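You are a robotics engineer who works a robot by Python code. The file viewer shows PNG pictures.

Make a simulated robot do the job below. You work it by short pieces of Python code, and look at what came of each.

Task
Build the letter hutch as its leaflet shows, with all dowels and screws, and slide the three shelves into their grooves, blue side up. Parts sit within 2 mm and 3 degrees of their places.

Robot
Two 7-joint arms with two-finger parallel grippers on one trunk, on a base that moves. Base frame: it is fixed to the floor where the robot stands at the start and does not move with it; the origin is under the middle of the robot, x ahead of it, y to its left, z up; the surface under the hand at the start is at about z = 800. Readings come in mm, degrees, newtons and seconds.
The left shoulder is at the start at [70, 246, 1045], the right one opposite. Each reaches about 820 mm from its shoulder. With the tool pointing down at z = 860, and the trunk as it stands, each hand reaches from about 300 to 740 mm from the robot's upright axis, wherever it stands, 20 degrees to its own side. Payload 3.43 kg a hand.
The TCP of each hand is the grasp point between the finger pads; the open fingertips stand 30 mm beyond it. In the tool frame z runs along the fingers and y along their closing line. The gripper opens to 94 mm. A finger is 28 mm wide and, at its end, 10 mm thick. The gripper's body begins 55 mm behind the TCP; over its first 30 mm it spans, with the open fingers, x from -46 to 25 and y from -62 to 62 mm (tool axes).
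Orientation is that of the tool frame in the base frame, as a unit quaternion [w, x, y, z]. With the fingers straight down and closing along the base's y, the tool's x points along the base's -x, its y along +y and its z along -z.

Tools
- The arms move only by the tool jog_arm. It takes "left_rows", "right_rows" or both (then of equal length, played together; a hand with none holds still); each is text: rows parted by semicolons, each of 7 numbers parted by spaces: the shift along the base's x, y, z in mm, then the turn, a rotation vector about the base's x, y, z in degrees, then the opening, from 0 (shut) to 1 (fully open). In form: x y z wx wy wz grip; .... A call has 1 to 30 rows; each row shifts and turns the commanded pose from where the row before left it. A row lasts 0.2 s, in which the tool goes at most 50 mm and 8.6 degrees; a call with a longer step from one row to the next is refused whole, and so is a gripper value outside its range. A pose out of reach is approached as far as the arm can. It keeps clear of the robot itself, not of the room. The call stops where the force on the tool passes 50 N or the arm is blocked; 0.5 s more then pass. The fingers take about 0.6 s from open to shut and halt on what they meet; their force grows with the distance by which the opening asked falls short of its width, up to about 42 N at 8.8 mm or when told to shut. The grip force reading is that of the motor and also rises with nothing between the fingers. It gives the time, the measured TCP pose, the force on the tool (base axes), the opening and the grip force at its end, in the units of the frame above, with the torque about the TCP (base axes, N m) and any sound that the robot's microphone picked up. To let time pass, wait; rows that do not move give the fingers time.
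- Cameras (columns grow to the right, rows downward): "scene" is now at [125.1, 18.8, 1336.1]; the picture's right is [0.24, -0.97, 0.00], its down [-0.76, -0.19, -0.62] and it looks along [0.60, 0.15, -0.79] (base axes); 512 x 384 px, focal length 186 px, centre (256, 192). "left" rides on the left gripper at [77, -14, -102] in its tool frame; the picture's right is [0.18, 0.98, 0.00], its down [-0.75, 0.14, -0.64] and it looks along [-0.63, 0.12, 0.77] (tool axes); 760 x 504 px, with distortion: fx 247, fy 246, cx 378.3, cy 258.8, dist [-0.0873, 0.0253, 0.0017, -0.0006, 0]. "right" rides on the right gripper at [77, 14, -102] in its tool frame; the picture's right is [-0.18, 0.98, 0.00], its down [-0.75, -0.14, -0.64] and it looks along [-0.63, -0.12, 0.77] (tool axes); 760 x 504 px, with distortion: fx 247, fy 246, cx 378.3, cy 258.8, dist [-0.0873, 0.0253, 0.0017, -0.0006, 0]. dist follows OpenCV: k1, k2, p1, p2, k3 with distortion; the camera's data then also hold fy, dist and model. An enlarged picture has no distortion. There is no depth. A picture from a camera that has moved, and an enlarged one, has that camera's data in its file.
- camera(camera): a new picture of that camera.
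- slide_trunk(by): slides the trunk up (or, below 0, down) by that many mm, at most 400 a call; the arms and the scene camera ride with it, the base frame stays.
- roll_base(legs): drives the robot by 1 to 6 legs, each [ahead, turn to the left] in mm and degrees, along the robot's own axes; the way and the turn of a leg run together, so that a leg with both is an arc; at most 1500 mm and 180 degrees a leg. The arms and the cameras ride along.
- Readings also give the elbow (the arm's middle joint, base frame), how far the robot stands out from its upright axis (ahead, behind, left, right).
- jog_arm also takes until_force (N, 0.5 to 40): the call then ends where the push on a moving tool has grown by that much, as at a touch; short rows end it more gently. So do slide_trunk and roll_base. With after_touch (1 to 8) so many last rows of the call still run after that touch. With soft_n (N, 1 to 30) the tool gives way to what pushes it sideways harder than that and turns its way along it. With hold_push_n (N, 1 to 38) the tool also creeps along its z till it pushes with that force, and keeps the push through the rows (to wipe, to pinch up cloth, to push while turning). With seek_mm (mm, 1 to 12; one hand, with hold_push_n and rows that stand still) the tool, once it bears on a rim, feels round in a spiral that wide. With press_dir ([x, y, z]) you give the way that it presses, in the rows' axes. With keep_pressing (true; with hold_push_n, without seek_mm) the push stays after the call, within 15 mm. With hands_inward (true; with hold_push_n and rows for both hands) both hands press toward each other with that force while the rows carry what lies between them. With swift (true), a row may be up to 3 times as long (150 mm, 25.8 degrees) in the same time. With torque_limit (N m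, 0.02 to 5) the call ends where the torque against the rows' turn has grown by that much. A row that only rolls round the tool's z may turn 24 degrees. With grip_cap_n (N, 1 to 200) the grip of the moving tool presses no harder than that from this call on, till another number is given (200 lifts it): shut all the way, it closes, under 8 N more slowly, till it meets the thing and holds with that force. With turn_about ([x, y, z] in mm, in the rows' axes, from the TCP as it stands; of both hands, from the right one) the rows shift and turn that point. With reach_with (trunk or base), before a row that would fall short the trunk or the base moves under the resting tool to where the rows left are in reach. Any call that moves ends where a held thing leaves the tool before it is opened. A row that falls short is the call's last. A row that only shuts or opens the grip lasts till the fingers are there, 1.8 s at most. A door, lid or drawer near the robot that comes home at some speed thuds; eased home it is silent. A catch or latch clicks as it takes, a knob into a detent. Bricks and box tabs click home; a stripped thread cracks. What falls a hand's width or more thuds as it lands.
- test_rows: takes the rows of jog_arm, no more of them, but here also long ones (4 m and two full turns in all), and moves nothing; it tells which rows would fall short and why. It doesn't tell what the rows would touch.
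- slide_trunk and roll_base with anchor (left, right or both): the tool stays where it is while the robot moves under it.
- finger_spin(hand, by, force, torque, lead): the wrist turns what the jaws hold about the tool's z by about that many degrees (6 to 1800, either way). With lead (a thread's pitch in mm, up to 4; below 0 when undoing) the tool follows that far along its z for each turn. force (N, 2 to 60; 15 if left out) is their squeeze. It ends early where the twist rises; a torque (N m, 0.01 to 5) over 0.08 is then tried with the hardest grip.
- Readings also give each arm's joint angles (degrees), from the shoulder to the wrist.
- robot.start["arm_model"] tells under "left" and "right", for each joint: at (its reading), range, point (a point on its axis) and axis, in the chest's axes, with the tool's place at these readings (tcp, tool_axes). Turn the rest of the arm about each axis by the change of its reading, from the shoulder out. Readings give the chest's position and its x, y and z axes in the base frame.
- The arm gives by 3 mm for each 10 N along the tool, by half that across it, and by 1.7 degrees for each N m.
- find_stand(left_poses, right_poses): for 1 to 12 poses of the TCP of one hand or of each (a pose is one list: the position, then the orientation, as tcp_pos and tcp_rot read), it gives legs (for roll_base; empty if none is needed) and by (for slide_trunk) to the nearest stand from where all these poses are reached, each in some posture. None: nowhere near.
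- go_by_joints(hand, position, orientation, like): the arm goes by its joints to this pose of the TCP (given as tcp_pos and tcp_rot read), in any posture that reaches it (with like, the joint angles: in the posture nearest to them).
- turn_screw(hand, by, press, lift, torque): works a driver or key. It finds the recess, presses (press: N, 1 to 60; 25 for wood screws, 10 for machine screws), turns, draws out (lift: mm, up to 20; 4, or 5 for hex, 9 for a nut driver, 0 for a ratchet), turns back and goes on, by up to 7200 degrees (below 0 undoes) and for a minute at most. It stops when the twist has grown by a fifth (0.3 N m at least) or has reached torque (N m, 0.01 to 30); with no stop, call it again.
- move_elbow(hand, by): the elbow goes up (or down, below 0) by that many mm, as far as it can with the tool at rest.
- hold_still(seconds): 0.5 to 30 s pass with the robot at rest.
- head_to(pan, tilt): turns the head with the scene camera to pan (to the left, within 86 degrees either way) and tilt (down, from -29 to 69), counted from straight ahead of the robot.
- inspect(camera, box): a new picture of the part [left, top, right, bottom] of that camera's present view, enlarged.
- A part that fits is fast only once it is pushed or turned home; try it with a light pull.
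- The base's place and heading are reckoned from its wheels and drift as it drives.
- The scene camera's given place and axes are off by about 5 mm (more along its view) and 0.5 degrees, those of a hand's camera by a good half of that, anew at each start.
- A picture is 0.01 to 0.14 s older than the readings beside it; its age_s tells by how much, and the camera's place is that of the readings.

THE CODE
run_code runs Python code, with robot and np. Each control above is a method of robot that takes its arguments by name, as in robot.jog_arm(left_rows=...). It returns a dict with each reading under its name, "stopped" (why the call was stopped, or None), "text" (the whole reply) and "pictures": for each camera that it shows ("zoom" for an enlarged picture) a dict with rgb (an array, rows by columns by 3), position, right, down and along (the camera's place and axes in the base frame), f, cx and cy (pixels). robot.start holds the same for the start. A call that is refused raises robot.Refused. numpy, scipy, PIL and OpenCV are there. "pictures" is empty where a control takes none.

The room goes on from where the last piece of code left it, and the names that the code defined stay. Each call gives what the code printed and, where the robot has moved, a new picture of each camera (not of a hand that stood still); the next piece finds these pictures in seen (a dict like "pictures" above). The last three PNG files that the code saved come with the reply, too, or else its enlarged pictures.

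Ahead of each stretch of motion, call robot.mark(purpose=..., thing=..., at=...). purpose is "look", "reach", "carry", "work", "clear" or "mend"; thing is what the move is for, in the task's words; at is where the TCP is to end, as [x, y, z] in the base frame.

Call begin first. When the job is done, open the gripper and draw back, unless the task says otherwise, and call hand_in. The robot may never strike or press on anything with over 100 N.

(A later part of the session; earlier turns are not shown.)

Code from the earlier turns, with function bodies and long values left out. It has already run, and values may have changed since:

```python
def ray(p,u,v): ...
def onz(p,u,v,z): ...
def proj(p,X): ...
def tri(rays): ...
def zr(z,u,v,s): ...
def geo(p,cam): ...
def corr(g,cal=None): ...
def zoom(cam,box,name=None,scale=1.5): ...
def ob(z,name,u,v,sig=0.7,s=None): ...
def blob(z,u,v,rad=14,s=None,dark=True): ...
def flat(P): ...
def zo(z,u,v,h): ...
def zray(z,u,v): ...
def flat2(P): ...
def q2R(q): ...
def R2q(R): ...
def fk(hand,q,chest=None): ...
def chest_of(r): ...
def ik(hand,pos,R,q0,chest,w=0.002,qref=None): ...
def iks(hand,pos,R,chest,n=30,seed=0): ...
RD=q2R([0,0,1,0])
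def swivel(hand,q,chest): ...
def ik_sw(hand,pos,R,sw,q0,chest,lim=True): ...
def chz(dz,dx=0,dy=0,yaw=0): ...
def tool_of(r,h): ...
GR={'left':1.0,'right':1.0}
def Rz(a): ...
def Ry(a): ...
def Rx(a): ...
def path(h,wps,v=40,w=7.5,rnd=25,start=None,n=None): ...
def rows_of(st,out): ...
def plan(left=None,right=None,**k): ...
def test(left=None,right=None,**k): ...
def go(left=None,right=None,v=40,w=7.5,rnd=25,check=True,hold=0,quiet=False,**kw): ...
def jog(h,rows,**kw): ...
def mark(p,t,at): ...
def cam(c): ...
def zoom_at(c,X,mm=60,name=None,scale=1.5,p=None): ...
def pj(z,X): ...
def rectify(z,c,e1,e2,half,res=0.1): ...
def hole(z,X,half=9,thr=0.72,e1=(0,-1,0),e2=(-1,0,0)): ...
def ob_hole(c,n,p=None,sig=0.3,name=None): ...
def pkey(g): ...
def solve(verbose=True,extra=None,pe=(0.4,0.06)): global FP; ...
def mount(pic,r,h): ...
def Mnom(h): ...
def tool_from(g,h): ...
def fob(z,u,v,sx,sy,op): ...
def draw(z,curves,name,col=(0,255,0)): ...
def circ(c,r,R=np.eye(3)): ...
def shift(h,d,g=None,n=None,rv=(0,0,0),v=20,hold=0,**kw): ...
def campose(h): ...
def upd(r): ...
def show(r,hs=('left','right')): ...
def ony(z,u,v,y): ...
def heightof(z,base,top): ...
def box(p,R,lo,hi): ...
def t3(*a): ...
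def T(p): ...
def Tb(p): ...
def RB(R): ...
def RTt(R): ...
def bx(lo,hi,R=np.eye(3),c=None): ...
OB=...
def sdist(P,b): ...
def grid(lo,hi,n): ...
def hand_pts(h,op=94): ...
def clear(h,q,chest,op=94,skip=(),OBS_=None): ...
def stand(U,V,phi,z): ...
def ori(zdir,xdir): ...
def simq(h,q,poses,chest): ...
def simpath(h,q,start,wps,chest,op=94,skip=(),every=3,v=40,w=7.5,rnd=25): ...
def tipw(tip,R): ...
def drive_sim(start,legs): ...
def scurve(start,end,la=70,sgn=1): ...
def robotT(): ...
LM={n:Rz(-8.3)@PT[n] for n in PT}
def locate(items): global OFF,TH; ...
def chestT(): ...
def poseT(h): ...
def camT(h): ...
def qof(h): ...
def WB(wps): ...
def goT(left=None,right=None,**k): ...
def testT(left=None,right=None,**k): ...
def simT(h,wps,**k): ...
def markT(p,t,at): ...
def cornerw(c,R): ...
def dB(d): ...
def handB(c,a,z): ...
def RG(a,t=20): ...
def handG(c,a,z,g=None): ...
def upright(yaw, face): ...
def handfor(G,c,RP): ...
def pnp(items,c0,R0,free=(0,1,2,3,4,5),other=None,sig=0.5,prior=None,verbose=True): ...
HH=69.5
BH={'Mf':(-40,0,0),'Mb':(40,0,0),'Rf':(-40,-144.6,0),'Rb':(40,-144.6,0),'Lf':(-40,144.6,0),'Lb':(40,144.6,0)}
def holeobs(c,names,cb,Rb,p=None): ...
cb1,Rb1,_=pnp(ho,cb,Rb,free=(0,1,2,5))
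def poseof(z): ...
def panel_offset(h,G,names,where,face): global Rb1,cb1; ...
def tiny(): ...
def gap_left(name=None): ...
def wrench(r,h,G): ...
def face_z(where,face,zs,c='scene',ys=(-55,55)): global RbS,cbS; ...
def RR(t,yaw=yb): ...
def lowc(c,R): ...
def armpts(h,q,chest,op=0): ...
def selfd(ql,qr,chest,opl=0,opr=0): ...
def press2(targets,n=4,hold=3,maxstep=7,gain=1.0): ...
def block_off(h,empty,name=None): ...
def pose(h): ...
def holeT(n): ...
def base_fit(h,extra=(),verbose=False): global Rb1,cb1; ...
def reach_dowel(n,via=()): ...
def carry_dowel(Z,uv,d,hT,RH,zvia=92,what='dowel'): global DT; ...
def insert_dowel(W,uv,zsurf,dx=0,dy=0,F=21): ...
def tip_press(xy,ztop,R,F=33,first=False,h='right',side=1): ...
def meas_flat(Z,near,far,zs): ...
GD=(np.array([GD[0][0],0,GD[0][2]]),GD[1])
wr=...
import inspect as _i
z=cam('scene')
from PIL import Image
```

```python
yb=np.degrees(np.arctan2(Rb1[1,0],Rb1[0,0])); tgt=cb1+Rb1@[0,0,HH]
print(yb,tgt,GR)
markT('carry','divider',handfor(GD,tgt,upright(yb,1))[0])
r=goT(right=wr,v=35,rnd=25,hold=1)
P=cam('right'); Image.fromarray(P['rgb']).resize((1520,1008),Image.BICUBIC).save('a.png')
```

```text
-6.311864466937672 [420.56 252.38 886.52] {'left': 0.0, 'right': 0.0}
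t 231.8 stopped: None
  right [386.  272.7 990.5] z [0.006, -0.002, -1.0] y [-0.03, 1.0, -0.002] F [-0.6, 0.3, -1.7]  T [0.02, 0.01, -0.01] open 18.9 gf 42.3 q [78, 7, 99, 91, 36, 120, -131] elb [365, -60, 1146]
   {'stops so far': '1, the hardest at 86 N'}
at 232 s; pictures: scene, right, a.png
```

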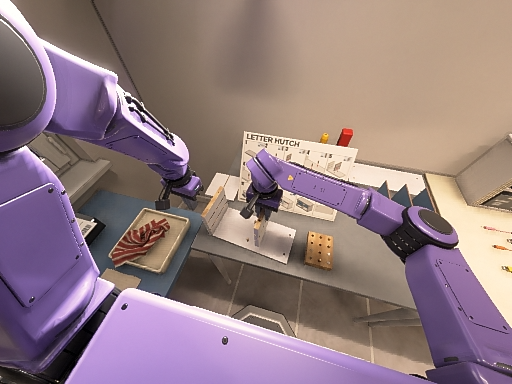

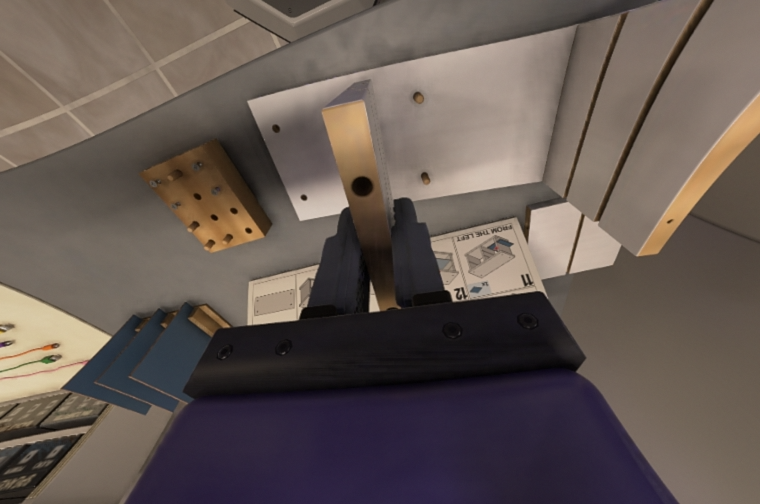

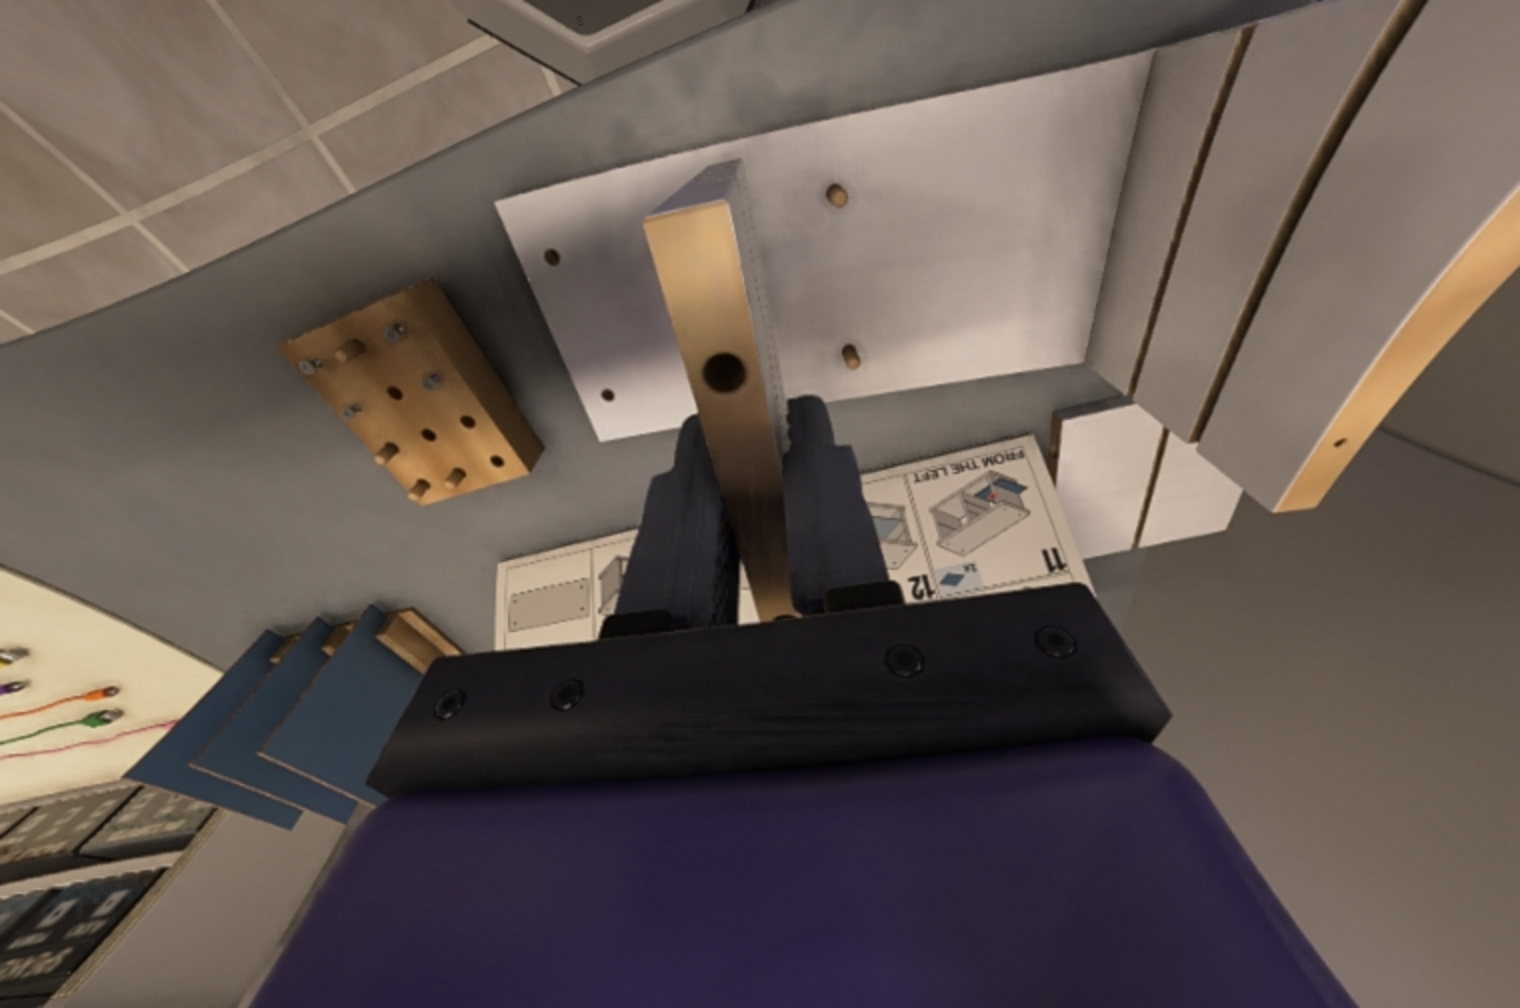

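```python
P=cam('right'); p,R=poseof(P); cp=p+R@GD[0]; Rp=R@GD[1]
def pbox(c,R,h): return box(Tb(c),RB(R),-np.array(h),np.array(h))
Z1=zoom('right',[300,65,470,205],None,1.6)
draw(Z1,list(pbox(cp,Rp,(HH,70,7.2)))+[circ(Tb(holeT(n)+[0,0,18]),3.2) for n in('Mf','Mb')],'a.png')
Z2=zoom_at('scene',Tb(cp+[0,10,-30]),170,None,1.6)
draw(Z2,list(pbox(cp,Rp,(HH,70,7.2)))+[circ(Tb(holeT(n)+[0,0,18]),3.2) for n in('Mf','Mb')],'b.png')
PL=cam('left'); Image.fromarray(PL['rgb']).resize((1520,1008),Image.BICUBIC).save('c.png')
```

```text
at 232 s; pictures: a.png, b.png, c.png
```

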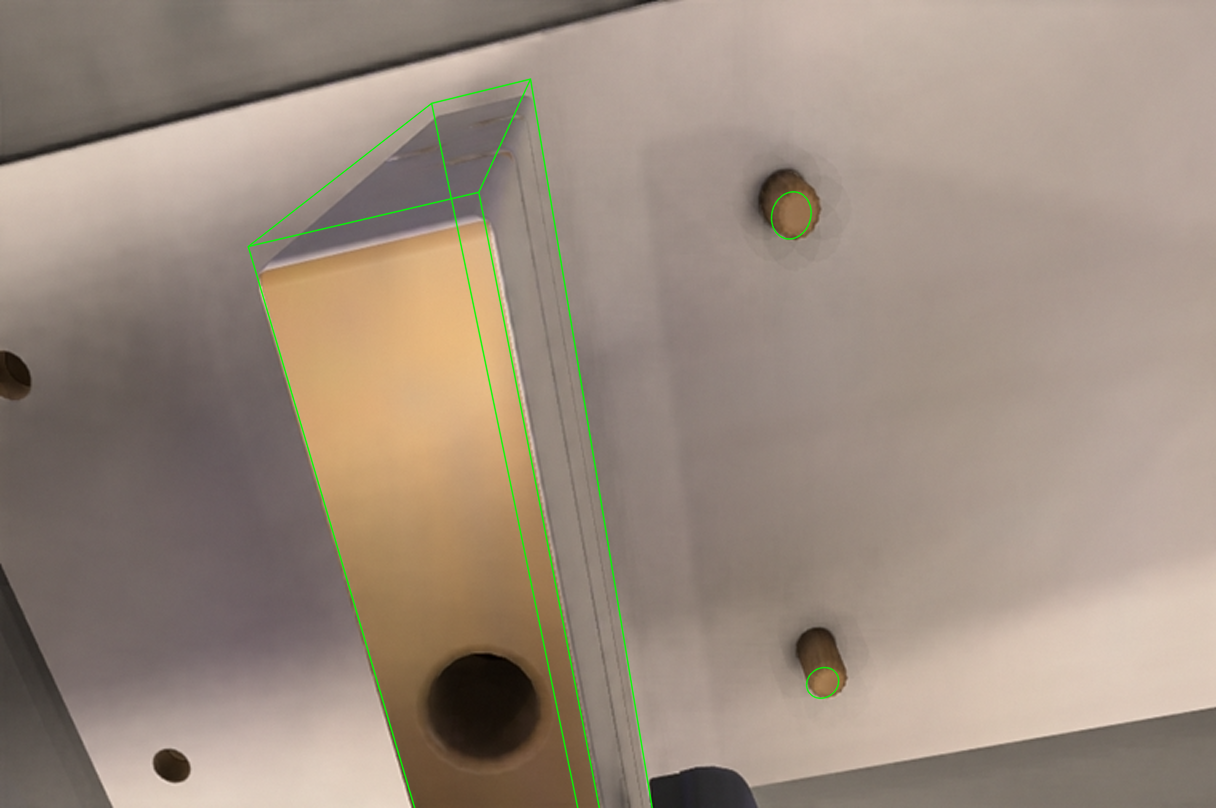

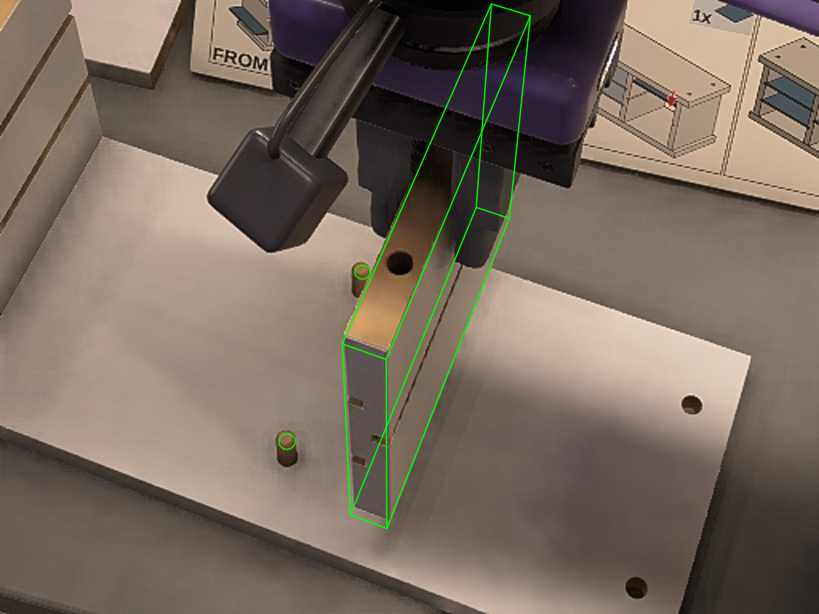

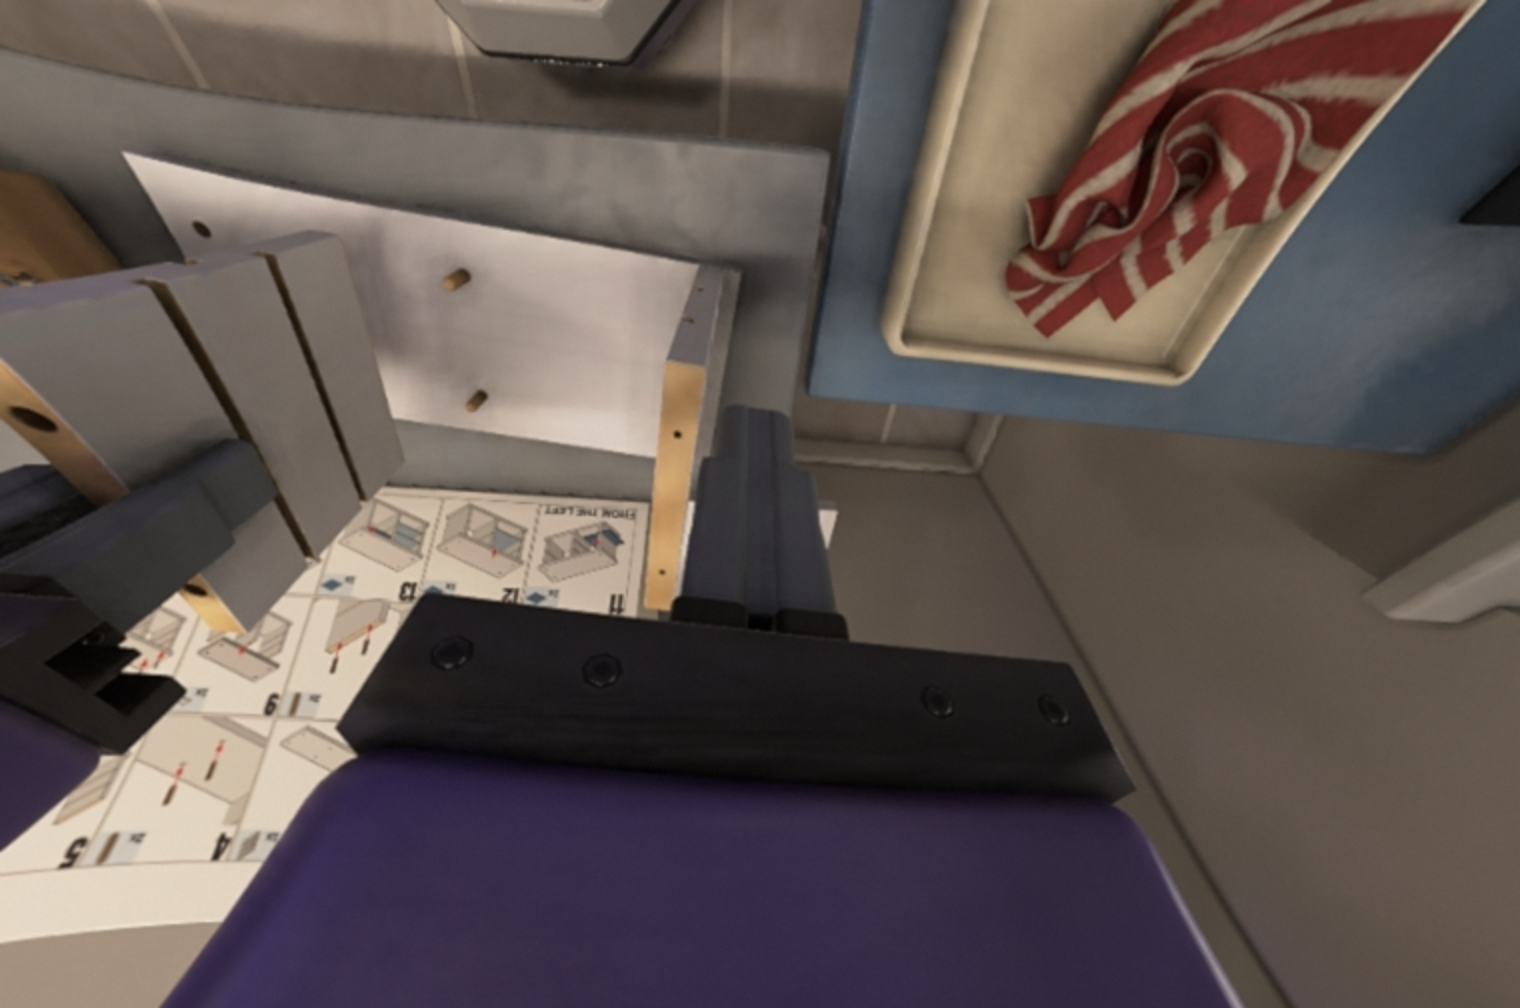

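```python
Z3=zoom('left',[120,95,270,245],None,1.6)
draw(Z3,list(pbox(cp,Rp,(HH,70,7.2)))+[circ(Tb(holeT(n)+[0,0,18]),3.2) for n in('Mf','Mb')],'a.png')
Z4=zoom('left',[75,215,225,325],None,1.6)
draw(Z4,list(pbox(cp,Rp,(HH,70,7.2))),'b.png')
print(Z3['rgb'].shape,Z3['s'])
```

```text
(505, 760, 3) 1.6
at 232 s; pictures: a.png, b.png
```

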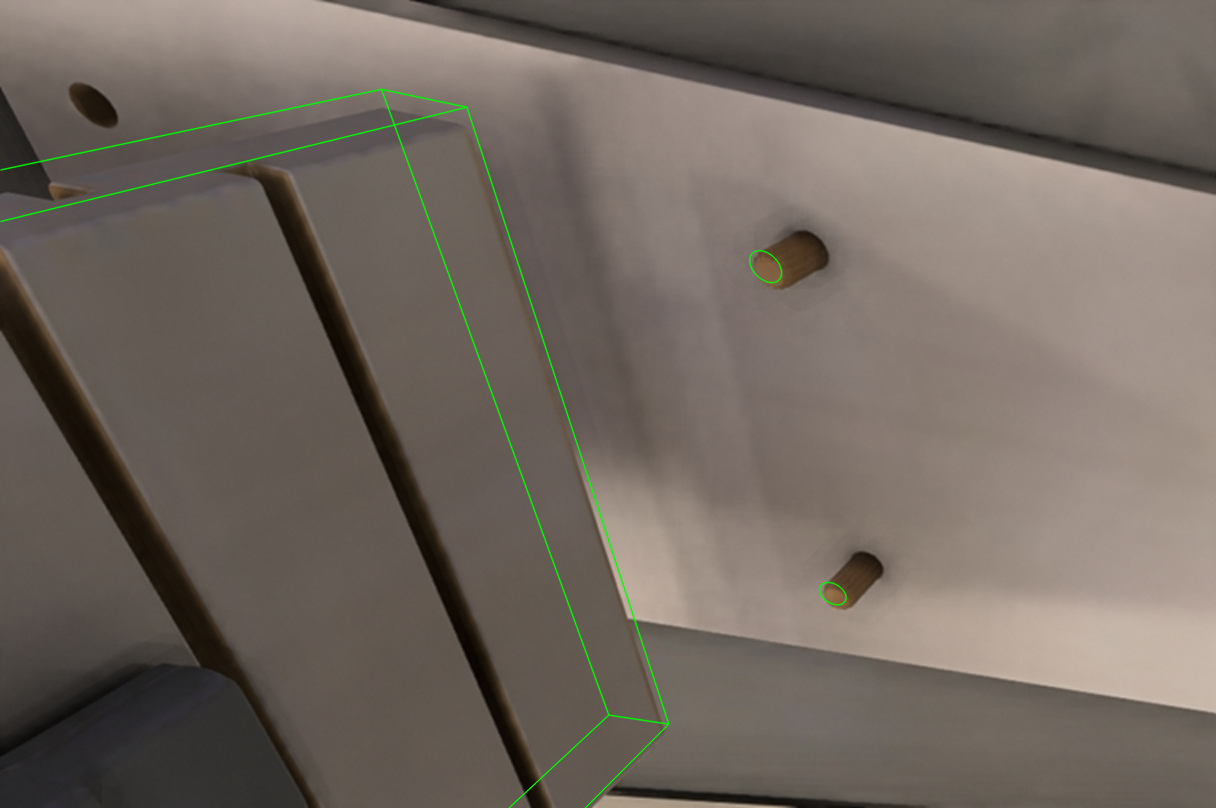

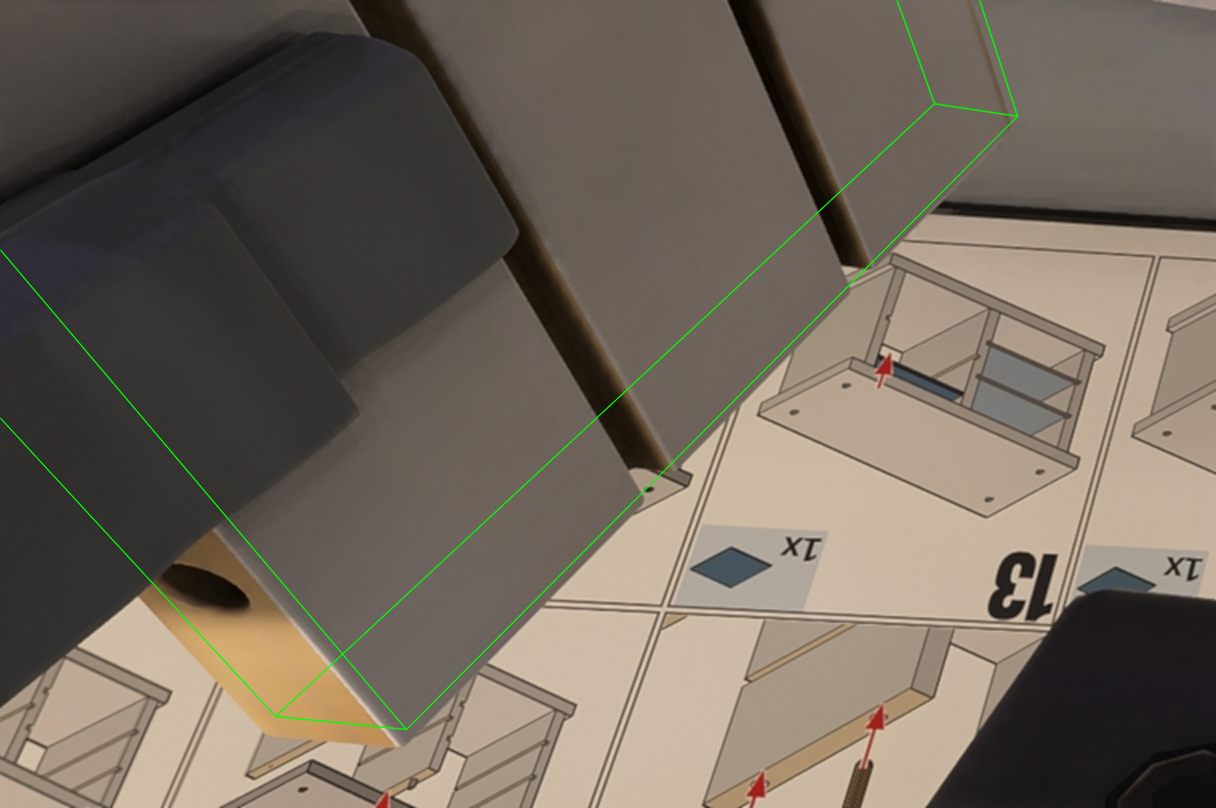

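```python
hy=69.5
it=[(Z1,258,272,(HH,-hy,-7.2)),(Z1,490,214,(HH,-hy,7.2)),(Z1,437,118,(-HH,-hy,-7.2)),(Z1,530,96,(-HH,-hy,7.2)),(Z1,483,708,(HH,-39.8,0)),
    (Z3,466,126,(-HH,-hy,7.2)),(Z3,386,107,(-HH,-hy,-7.2)),(Z3,667,726,(-HH,hy,7.2)),(Z4,402,748,(HH,hy,7.2)),(Z4,268,735,(HH,hy,-7.2)),(Z4,205,587,(HH,39.8,0)),
    (Z2,345,338,(HH,-hy,7.2)),(Z2,389,351,(HH,-hy,-7.2)),(Z2,353,507,(-HH,-hy,7.2)),(Z2,388,520,(-HH,-hy,-7.2)),(Z2,399,263,(HH,-39.8,0))]
c2,R2,_=pnp(it,cp,Rp,other=['left','scene'])
G2=(R.T@(c2-p),R.T@R2); print(G2)
# base from the right camera
ex=[(Z1,794,216,(-40,0,18)),(Z1,824,682,(40,0,18))]
base_fit('right',ex,verbose=True)
bot=c2+R2@[-HH,0,0]; print('bottom',bot,'holes',c2+R2@[-HH,-39.8,0],c2+R2@[-HH,39.8,0],'dowels',holeT('Mf'),holeT('Mb'))
tiny()
```

```text
pnp [420.64 207.73 926.8 ] d [ 0.98 -0.14  0.94 -0.17 -0.18 -0.16] sd [0.09 0.21 0.55 0.07 0.06 0.13] other [ 0.97  0.29  0.66  1.51  0.11 -0.92] 
  res [0.1, -0.7, -0.6, 1.6, -2.2, 0.4, 2.2, -0.9, 0.5, -0.2, 3.2, -0.6, -1.5, 0.3, -0.3, 6.7, 0.2, -0.2, 2.1, -0.1, -3.9, -0.5, -1.0, -1.8, -1.3, 0.5, 0.0, -0.1, 1.3, 0.6, 1.2, 0.5]
(array([-0.21, -0.03, 63.07]), array([[ 0., -1.,  0.],
       [ 0.,  0.,  1.],
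       [-1., -0.,  0.]]))
pnp [421.03 253.01 815.49] d [ 0.47  0.63 -1.53  0.    0.   -0.01] sd [0.15 0.13 0.35 0.07] other [] 
  res [-0.1, 0.9, -1.0, -0.8, 0.4, 0.3, 0.8, -0.6]
base [421.03 253.01 815.49] -6.32 4 2.3
bottom [421.01 207.4  857.3 ] holes [381.45 211.81 857.07] [460.56 202.98 857.53] dowels [381.27 257.41 815.49] [460.79 248.61 815.49]
at 232 s; pictures: t.png
```

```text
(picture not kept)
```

```python
GD=G2
yb=np.degrees(np.arctan2(Rb1[1,0],Rb1[0,0])); tgt=cb1+Rb1@[0,0,HH]
r=goT(right=[handfor(GD,tgt+[0,-8,30],upright(yb,1)),handfor(GD,tgt+[0,0,22],upright(yb,1))],v=22,rnd=8,hold=1)
d,rv=panel_offset('right',GD,['Rf','Rb'],0,1)
PL=cam('left')
Z3=zoom_at('left',Tb(cb1+[0,0,18]),75,'a.png',1.6,p=PL)
Z2=zoom_at('scene',Tb(cb1+[-10,0,18]),75,'b.png',1.6)
```

```text
t 233.0 stopped: None
  right [380.5 316.4 970.1] z [-0.0, 0.004, -1.0] y [-0.03, 1.0, 0.004] F [-0.5, 0.6, -1.5]  T [-0.03, 0.0, 0.01] open 18.9 gf 42.1 q [76, -2, 97, 81, 36, 117, -130] elb [352, -18, 1137]
   {'stops so far': '1, the hardest at 86 N'}
offset [ -1.5    0.53 -20.41] [-0.09  0.05  0.07] base [420.88 253.55 817.6 ] -6.34 2
at 233 s; pictures: scene, right, a.png, b.png
```

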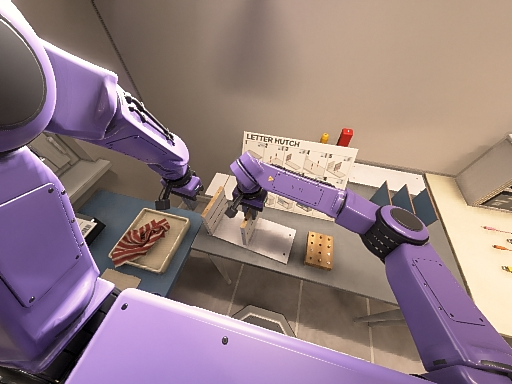

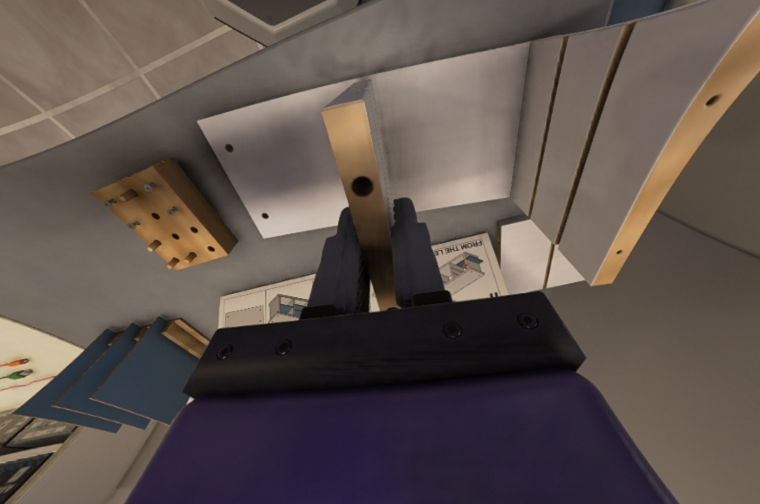

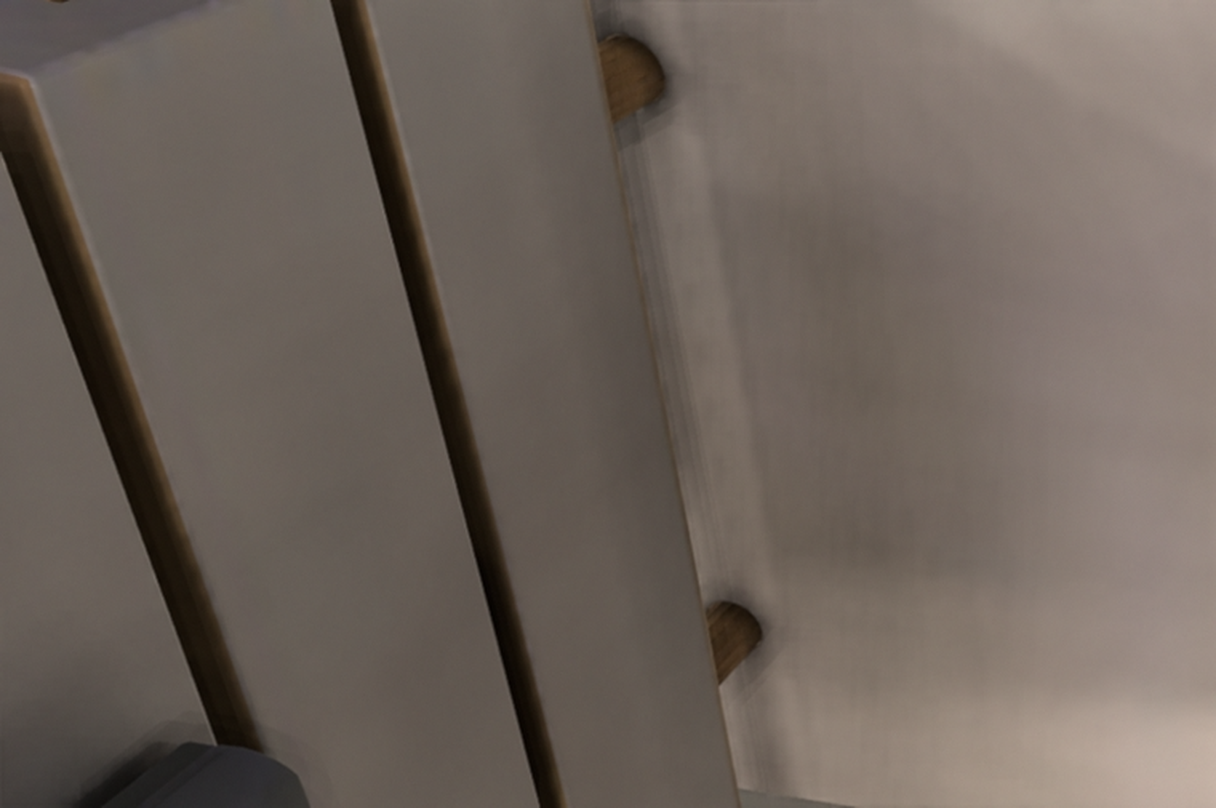

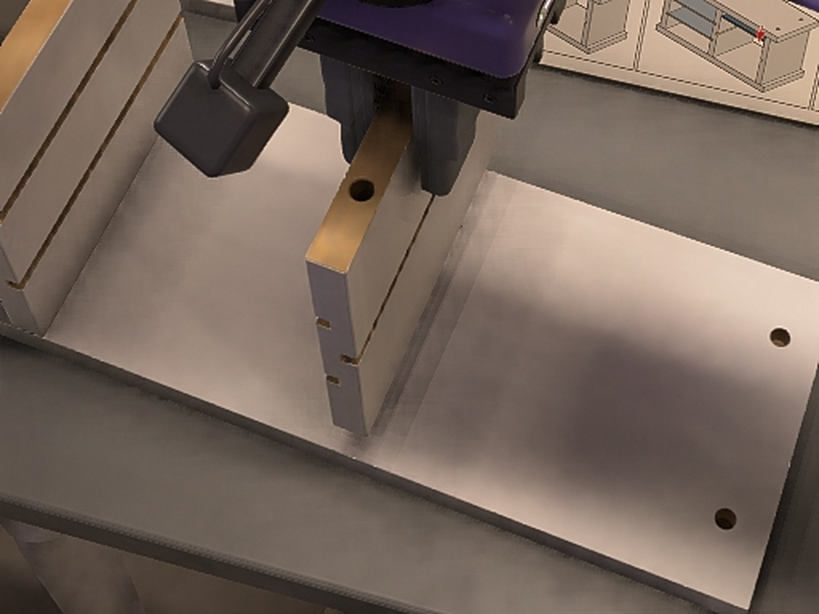

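```python
markT('work','divider',handfor(GD,tgt,upright(yb,1))[0])
r=shift('right',dB([-1.4,0.1,-0.5]),n=1,hold=1)
r=jog('right',[[0,0,-1.2,0,0,0,0]]*14,until_force=12)
wrench(r,'right',GD)
d,rv=panel_offset('right',GD,['Rf','Rb'],0,1)
tiny()
```

```text
t 233.6 stopped: None
  right [379.  316.1 969.8] z [-0.0, 0.004, -1.0] y [-0.03, 1.0, 0.004] F [-0.8, 0.4, -1.2]  T [0.0, -0.01, -0.02] open 18.9 gf 42.1 q [76, -2, 97, 81, 36, 117, -130] elb [352, -18, 1137]
   {'stops so far': '1, the hardest at 86 N'}
t 236.2 stopped: stopped in row 11 (right hand): the force on the tool changed by as much as was asked; the commanded pose now lies on the row's line, as far along as the tool got
  right [377.7 317.2 963.7] z [0.004, 0.004, -1.0] y [-0.034, 0.999, 0.004] F [-0.3, 0.4, -0.4]  T [-0.01, -0.03, 0.11] open 18.9 gf 41.8 q [76, -2, 97, 81, 36, 116, -130] elb [351, -19, 1136]
   {'stops so far': '1, the hardest at 86 N'}
F [-0.24  0.44 -0.4 ] M at dowels [-0.07 -0.06  0.11]
offset [  0.11   0.01 -14.67] [-0.03  0.01  0.06] base [420.03 253.4  816.22] -6.17 2
at 236 s; pictures: scene, right, t.png
```

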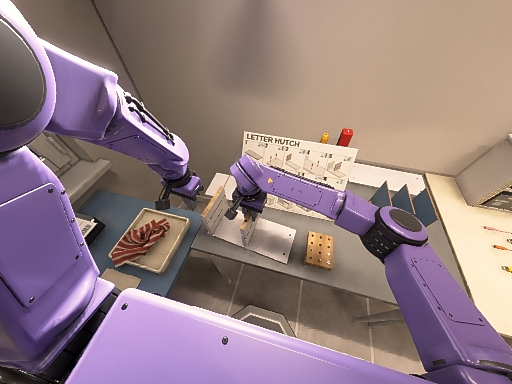

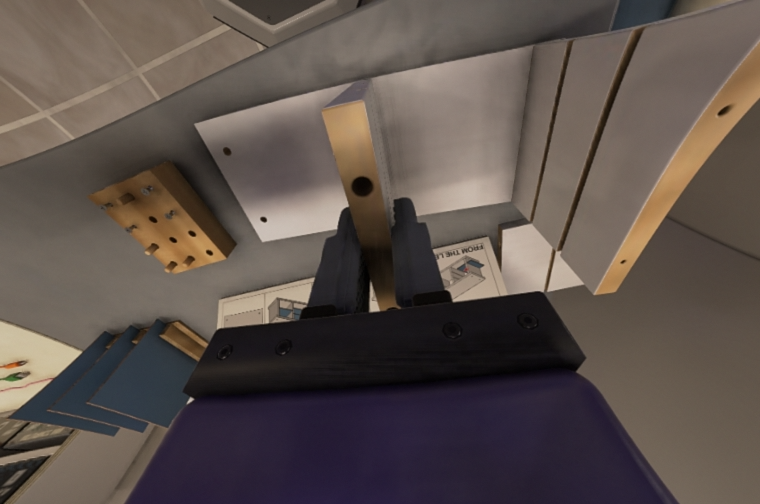

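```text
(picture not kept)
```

```python
r=jog('right',[[0,0,-1.5,0,0,0,0]]*20,until_force=30)
wrench(r,'right',GD)
d,rv=panel_offset('right',GD,['Rf','Rb'],0,1)
import linecache
ks=[k for k in linecache.cache if not k.endswith('.py') or 'site-packages' not in k]
print(pnp.__code__.co_filename,len(ks),ks[-5:])
tiny()
```

```text
t 239.6 stopped: stopped in row 14 (right hand): the force on the tool changed by as much as was asked; the commanded pose now lies on the row's line, as far along as the tool got
  right [378.7 318.  959.8] z [0.002, 0.006, -1.0] y [-0.034, 0.999, 0.006] F [0.6, 1.4, -0.9]  T [0.1, -0.12, 0.09] open 18.9 gf 42.2 q [76, -2, 96, 81, 36, 115, -129] elb [352, -18, 1136]
   {'stops so far': '1, the hardest at 86 N'}
F [ 0.79  1.3  -0.9 ] M at dowels [-0.09 -0.03  0.09]
offset [  0.49  -0.32 -10.12] [-0.23  0.31 -0.14] base [423.1  253.56 817.29] -6.37 2
code73 123 ['code117', 'code118', 'code119', 'code120', 'code121']
at 240 s; pictures: scene, right, t.png
```

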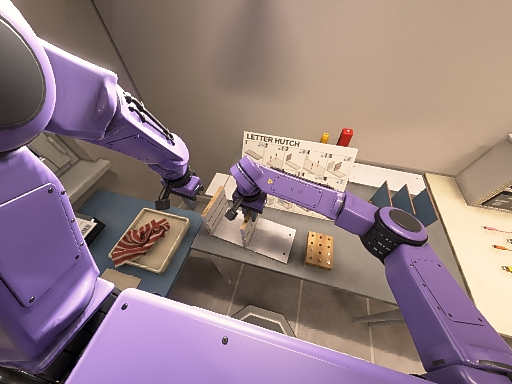

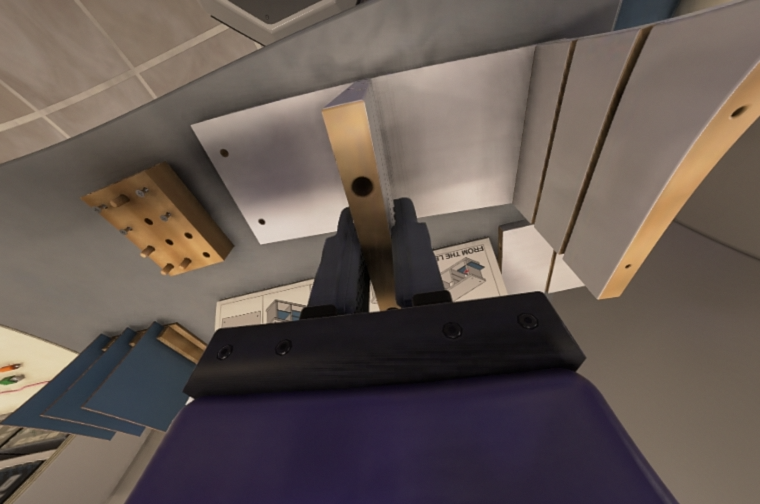

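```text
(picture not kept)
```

```python
src={k:''.join(linecache.cache[k][2]) for k in linecache.cache if k.startswith('code')}
idx=[int(k[4:]) for k,s in src.items() if 'press2(' in s]; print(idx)
i0=min(idx)
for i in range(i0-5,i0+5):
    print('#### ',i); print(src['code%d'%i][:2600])
tiny()
```

```text
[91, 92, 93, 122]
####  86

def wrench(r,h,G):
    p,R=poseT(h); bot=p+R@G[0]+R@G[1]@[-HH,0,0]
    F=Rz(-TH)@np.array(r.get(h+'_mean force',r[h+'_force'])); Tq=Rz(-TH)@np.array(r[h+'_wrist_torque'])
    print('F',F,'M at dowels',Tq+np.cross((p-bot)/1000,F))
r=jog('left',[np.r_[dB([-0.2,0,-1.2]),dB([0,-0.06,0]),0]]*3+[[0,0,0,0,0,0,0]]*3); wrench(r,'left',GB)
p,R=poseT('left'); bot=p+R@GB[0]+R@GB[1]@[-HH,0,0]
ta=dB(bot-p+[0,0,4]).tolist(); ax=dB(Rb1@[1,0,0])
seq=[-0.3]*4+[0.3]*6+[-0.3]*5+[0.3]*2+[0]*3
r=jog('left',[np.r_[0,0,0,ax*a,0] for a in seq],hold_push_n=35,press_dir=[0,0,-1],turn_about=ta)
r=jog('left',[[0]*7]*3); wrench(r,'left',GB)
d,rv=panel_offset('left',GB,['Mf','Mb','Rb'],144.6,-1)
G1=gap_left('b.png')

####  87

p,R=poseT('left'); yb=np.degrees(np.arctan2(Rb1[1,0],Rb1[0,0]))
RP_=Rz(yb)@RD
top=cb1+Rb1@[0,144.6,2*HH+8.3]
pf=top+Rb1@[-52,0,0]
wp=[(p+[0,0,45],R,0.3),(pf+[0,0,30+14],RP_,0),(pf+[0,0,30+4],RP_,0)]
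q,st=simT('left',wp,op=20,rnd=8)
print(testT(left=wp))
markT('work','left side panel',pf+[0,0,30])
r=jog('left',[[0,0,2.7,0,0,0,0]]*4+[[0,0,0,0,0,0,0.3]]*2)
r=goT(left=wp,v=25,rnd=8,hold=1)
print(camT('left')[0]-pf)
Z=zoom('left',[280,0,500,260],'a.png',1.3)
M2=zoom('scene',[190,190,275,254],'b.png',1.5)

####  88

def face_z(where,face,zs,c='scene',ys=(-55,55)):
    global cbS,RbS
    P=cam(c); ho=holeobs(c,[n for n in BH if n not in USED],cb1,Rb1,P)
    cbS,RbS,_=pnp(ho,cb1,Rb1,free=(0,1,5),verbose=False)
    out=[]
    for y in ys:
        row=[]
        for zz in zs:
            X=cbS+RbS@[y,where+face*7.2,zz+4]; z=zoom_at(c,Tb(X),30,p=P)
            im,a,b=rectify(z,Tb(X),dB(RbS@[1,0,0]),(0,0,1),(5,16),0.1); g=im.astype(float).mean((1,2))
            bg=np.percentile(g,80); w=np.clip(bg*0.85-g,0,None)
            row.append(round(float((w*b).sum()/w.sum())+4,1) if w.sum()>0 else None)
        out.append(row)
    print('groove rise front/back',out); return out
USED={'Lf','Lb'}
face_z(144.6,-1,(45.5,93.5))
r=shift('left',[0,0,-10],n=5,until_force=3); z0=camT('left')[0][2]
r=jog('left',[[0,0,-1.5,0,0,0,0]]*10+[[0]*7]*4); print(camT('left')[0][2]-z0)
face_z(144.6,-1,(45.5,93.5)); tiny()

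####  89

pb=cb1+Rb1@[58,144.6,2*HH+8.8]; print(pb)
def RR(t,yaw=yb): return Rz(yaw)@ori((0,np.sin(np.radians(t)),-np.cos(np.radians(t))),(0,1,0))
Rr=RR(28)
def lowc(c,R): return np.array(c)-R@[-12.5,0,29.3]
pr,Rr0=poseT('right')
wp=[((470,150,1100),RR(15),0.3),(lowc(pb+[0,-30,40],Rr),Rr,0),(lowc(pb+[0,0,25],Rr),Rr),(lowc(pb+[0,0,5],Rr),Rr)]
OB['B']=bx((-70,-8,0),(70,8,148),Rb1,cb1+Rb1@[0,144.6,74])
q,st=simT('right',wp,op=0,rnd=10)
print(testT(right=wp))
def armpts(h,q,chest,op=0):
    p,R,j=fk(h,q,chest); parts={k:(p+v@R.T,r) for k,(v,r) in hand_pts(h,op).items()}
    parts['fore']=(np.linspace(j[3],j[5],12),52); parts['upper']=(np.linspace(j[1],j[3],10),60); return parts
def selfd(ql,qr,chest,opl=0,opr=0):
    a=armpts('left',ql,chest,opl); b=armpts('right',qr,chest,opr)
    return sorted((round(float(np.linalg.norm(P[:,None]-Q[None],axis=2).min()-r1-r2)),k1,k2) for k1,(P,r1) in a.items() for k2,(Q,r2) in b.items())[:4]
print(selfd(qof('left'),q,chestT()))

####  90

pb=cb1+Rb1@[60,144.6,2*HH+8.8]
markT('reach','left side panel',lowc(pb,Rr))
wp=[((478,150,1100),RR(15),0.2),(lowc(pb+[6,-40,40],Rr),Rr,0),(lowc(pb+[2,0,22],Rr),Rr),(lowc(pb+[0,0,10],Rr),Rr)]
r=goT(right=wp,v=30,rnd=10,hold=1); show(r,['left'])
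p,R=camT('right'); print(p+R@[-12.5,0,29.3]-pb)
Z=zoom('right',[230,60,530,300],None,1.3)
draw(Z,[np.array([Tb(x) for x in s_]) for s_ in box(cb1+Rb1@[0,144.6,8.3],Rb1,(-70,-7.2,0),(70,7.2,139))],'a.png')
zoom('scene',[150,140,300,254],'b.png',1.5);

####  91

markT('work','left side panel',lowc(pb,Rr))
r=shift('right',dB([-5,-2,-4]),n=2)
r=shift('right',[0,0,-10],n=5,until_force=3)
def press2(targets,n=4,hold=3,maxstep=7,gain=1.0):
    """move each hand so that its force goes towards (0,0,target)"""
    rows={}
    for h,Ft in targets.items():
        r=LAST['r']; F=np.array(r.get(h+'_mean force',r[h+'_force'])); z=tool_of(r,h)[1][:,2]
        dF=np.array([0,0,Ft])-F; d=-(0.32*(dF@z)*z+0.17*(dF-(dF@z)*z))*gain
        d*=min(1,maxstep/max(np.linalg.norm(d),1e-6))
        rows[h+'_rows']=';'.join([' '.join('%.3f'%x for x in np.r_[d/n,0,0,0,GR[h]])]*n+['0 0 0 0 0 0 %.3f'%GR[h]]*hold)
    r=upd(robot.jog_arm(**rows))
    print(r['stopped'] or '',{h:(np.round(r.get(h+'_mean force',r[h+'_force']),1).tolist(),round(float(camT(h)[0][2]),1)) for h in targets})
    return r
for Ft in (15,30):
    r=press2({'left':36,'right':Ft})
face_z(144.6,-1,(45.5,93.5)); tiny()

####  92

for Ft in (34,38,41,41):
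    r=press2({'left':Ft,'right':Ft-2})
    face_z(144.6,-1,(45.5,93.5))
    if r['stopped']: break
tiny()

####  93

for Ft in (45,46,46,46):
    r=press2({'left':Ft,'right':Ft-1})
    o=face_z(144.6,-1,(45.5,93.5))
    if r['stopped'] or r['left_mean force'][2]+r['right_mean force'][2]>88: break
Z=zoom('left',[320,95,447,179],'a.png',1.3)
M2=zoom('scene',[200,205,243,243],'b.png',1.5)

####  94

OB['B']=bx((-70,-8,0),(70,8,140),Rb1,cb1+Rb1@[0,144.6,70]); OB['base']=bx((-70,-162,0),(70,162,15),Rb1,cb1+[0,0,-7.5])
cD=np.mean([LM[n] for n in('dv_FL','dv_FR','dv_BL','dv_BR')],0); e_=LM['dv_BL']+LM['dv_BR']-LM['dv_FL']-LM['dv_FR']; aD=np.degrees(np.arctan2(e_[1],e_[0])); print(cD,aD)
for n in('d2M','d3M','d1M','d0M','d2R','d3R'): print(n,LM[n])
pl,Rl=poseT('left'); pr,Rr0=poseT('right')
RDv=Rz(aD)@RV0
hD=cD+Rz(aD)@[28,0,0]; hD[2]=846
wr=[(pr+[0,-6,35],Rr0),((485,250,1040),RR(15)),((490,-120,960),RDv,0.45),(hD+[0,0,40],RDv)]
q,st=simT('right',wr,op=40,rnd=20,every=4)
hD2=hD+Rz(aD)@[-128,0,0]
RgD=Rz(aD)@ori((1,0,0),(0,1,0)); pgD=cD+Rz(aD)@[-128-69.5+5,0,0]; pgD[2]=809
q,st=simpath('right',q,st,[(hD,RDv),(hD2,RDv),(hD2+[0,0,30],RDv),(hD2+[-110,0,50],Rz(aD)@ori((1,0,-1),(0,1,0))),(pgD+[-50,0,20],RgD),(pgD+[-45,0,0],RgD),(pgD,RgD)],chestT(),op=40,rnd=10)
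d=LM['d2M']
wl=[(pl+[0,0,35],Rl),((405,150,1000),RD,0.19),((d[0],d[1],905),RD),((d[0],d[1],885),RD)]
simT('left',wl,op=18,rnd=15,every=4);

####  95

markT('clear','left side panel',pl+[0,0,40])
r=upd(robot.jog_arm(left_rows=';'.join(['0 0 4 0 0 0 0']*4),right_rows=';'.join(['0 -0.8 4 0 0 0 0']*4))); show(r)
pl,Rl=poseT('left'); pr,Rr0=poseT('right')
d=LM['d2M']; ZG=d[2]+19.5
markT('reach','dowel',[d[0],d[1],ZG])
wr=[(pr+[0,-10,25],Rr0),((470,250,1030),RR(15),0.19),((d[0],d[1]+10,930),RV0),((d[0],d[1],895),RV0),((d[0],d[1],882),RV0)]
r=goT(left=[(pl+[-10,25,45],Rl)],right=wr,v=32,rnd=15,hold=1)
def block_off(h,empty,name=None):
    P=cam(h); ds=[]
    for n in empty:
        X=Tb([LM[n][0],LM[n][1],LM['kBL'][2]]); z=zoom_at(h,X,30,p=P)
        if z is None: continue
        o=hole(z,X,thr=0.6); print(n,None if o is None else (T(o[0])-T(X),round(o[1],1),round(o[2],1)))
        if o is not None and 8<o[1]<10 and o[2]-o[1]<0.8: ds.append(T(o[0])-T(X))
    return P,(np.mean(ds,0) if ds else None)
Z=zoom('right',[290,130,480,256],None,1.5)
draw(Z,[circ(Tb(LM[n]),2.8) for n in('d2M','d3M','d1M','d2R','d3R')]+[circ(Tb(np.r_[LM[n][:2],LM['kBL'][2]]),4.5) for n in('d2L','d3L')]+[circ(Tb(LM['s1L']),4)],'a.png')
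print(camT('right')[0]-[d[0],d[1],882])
at 240 s; pictures: t.png
```

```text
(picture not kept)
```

```python
base_fit('scene',verbose=True); cb1[2]=816.5
yb=np.degrees(np.arctan2(Rb1[1,0],Rb1[0,0])); RP_=Rz(yb)@RD; Rr=RR(28,yb)
GAP=10
OB['D']=bx((-70,-8,0),(70,8,148),Rb1,cb1+Rb1@[0,0,74])
pf=cb1+Rb1@[-53,0,2*HH+GAP]; pb=cb1+Rb1@[58,0,2*HH+GAP]
pr,Rr0=poseT('right'); pl,Rl=poseT('left'); print(pr,pl,pf,pb)
wr=[(pr+[0,0,48],Rr0,0.3),(lowc(pb+[0,-22,38],Rr),Rr,0),(lowc(pb+[0,0,16],Rr),Rr),(lowc(pb+[0,0,6],Rr),Rr)]
qr,st=simT('right',wr,op=20,rnd=10)
wl=[(pf+[0,40,30+25],RP_,0),(pf+[0,0,30+14],RP_,0),(pf+[0,0,30+5],RP_,0)]
ql,st=simT('left',wl,op=0,rnd=10)
print(selfd(ql,qr,chestT())); print(testT(right=wr)); print(testT(left=wl)); tiny()
```

```text
pnp [422.46 253.88 817.24] d [-0.64  0.32 -0.05  0.    0.    0.05] sd [1.18 0.34 1.44 0.39] other [] 
  res [-0.0, 0.0, 0.1, -0.0]
base [422.46 253.88 817.24] -6.31 2 0.0
[421.68 253.37 959.94] [ 375.03  427.92 1025.88] [369.78 259.71 965.5 ] [480.11 247.5  965.5 ]
0 [422. 253. 972.] [  77   -2   97   81   37  116 -130] e0.0 sw104 [(1, 'fing', 'D'), (62, 'body', 'D'), (90, 'wrist', 'D')]
3 [ 430.  249. 1012.] [  78    0  103   81   38  119 -121] e0.0 sw108 [(39, 'fing', 'D'), (101, 'body', 'D'), (120, 'fing', 'B')]
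6 [ 444.  242. 1018.] [  72    2  110   83   36  119 -104] e0.0 sw116 [(44, 'fing', 'D'), (106, 'body', 'D'), (128, 'fing', 'B')]
9 [ 457.  235. 1025.] [ 66   5 118  86  32 117 -86] e0.0 sw125 [(50, 'fing', 'D'), (111, 'body', 'D'), (139, 'fing', 'B')]
12 [ 470.  228. 1031.] [ 60   6 125  89  27 115 -68] e0.0 sw132 [(57, 'fing', 'D'), (120, 'body', 'D'), (145, 'body', 'prop')]
15 [ 480.  242. 1014.] [ 54   3 128  89  21 111 -54] e0.0 sw139 [(37, 'fing', 'D'), (98, 'body', 'D'), (127, 'wrist', 'D')]
16 [ 480.  245. 1003.] [ 52   3 128  88  21 110 -54] e0.0 sw140 [(25, 'fing', 'D'), (87, 'body', 'D'), (116, 'wrist', 'D')]
worst ((1, 'fing', 'D'), 0)
0 [ 374.  415. 1025.] [163  -9 -10 131  30 -41 -19] e0.0 sw-12 [(62, 'fing', 'B'), (125, 'body', 'B'), (143, 'body', 'D')]
3 [ 370.  299. 1020.] [167 -19   9 130  38 -42  -5] e0.0 sw-16 [(50, 'fing', 'D'), (96, 'fing', 'B'), (110, 'body', 'D')]
5 [ 370.  260. 1000.] [165 -22  15 128  40 -40  -1] e0.0 sw-16 [(28, 'fing', 'D'), (91, 'body', 'D'), (119, 'wrist', 'D')]
worst ((28, 'fing', 'D'), 5)
[(9, 'body', 'body'), (11, 'wrist', 'body'), (26, 'wrist', 'wrist'), (30, 'body', 'wrist')]
every row is in reach
left hand would fall short: row 4, 5, 6 (row 4: the arm would meet the other arm; short by 23.0 mm and 0.0 degrees; the last pose is in reach with the trunk moved by -250.0 mm; with reach_with the robot looks for a place from which the rows are in reach)
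at 240 s; pictures: scene, t.png
```

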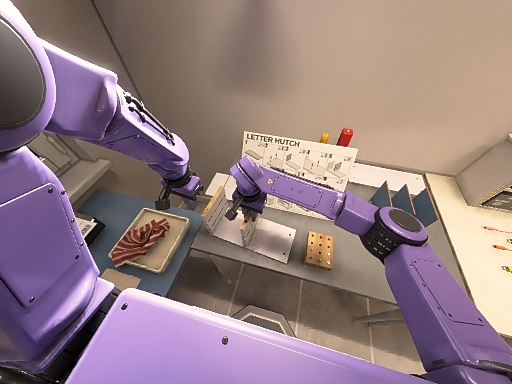

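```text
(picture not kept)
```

```python
markT('reach','divider',lowc(pb,Rr))
r=jog('right',[[0,0,0,0,0,0,0.3]]*2)
r=goT(right=wr,v=30,rnd=10,hold=1)
print(testT(left=wl))
p,R=camT('right'); print('right tip err',p+R@[-12.5,0,29.3]-pb)
markT('reach','divider',pf+[0,0,30])
r=goT(left=wl,v=35,rnd=10,hold=1)
print('left tip err',camT('left')[0]-[0,0,29.3]-pf)
Z=zoom('right',[230,60,530,300],None,1.3)
db=[np.array([Tb(x) for x in s_]) for s_ in box(cb1+Rb1@[0,0,GAP],Rb1,(-70,-7.2,0),(70,7.2,139))]
draw(Z,db,'a.png')
Z=zoom('left',[260,20,520,260],None,1.3); draw(Z,db,'b.png')
USED={'Lf','Lb','Mf','Mb'}
face_z(0,-1,(69.5,))
```

```text
t 240.3 stopped: None
  right [378.6 316.3 959.8] z [-0.006, 0.002, -1.0] y [-0.032, 0.999, 0.002] F [-0.4, -0.3, -0.3] [-0.08, 0.53, -0.03] T [-0.01, 0.03, -0.02] open 28.0 gf 0.1 q [76, -2, 96, 81, 37, 115, -130] elb [355, -19, 1133]
   {'stops so far': '1, the hardest at 86 N'}
t 244.2 stopped: None
  right [ 438.1  316.1 1003.8] z [-0.015, 0.464, -0.886] y [1.0, 0.028, -0.002] F [1.0, 0.1, 0.6]  T [-0.03, 0.0, 0.0] open 0.2 gf 30.5 q [53, 3, 128, 88, 21, 110, -54] elb [319, -55, 1044]
   {'stops so far': '1, the hardest at 86 N'}
every row is in reach
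right tip err [ 0.83 -1.64  5.64]
t 246.2 stopped: None
  left [ 326.9  314.9 1001.7] z [0.0, -0.002, -1.0] y [-0.038, 0.999, -0.002] F [0.4, -0.3, 0.9]  T [-0.01, 0.0, 0.03] open 0.1 gf 32.6 q [161, -11, 19, 128, 16, -36, 18] elb [131, 340, 1463]
   {'stops so far': '1, the hardest at 86 N'}
left tip err [-0.03 -0.43  6.22]
groove rise front/back [[9.1], [9.7]]
at 246 s; pictures: scene, right, left, a.png, b.png
```

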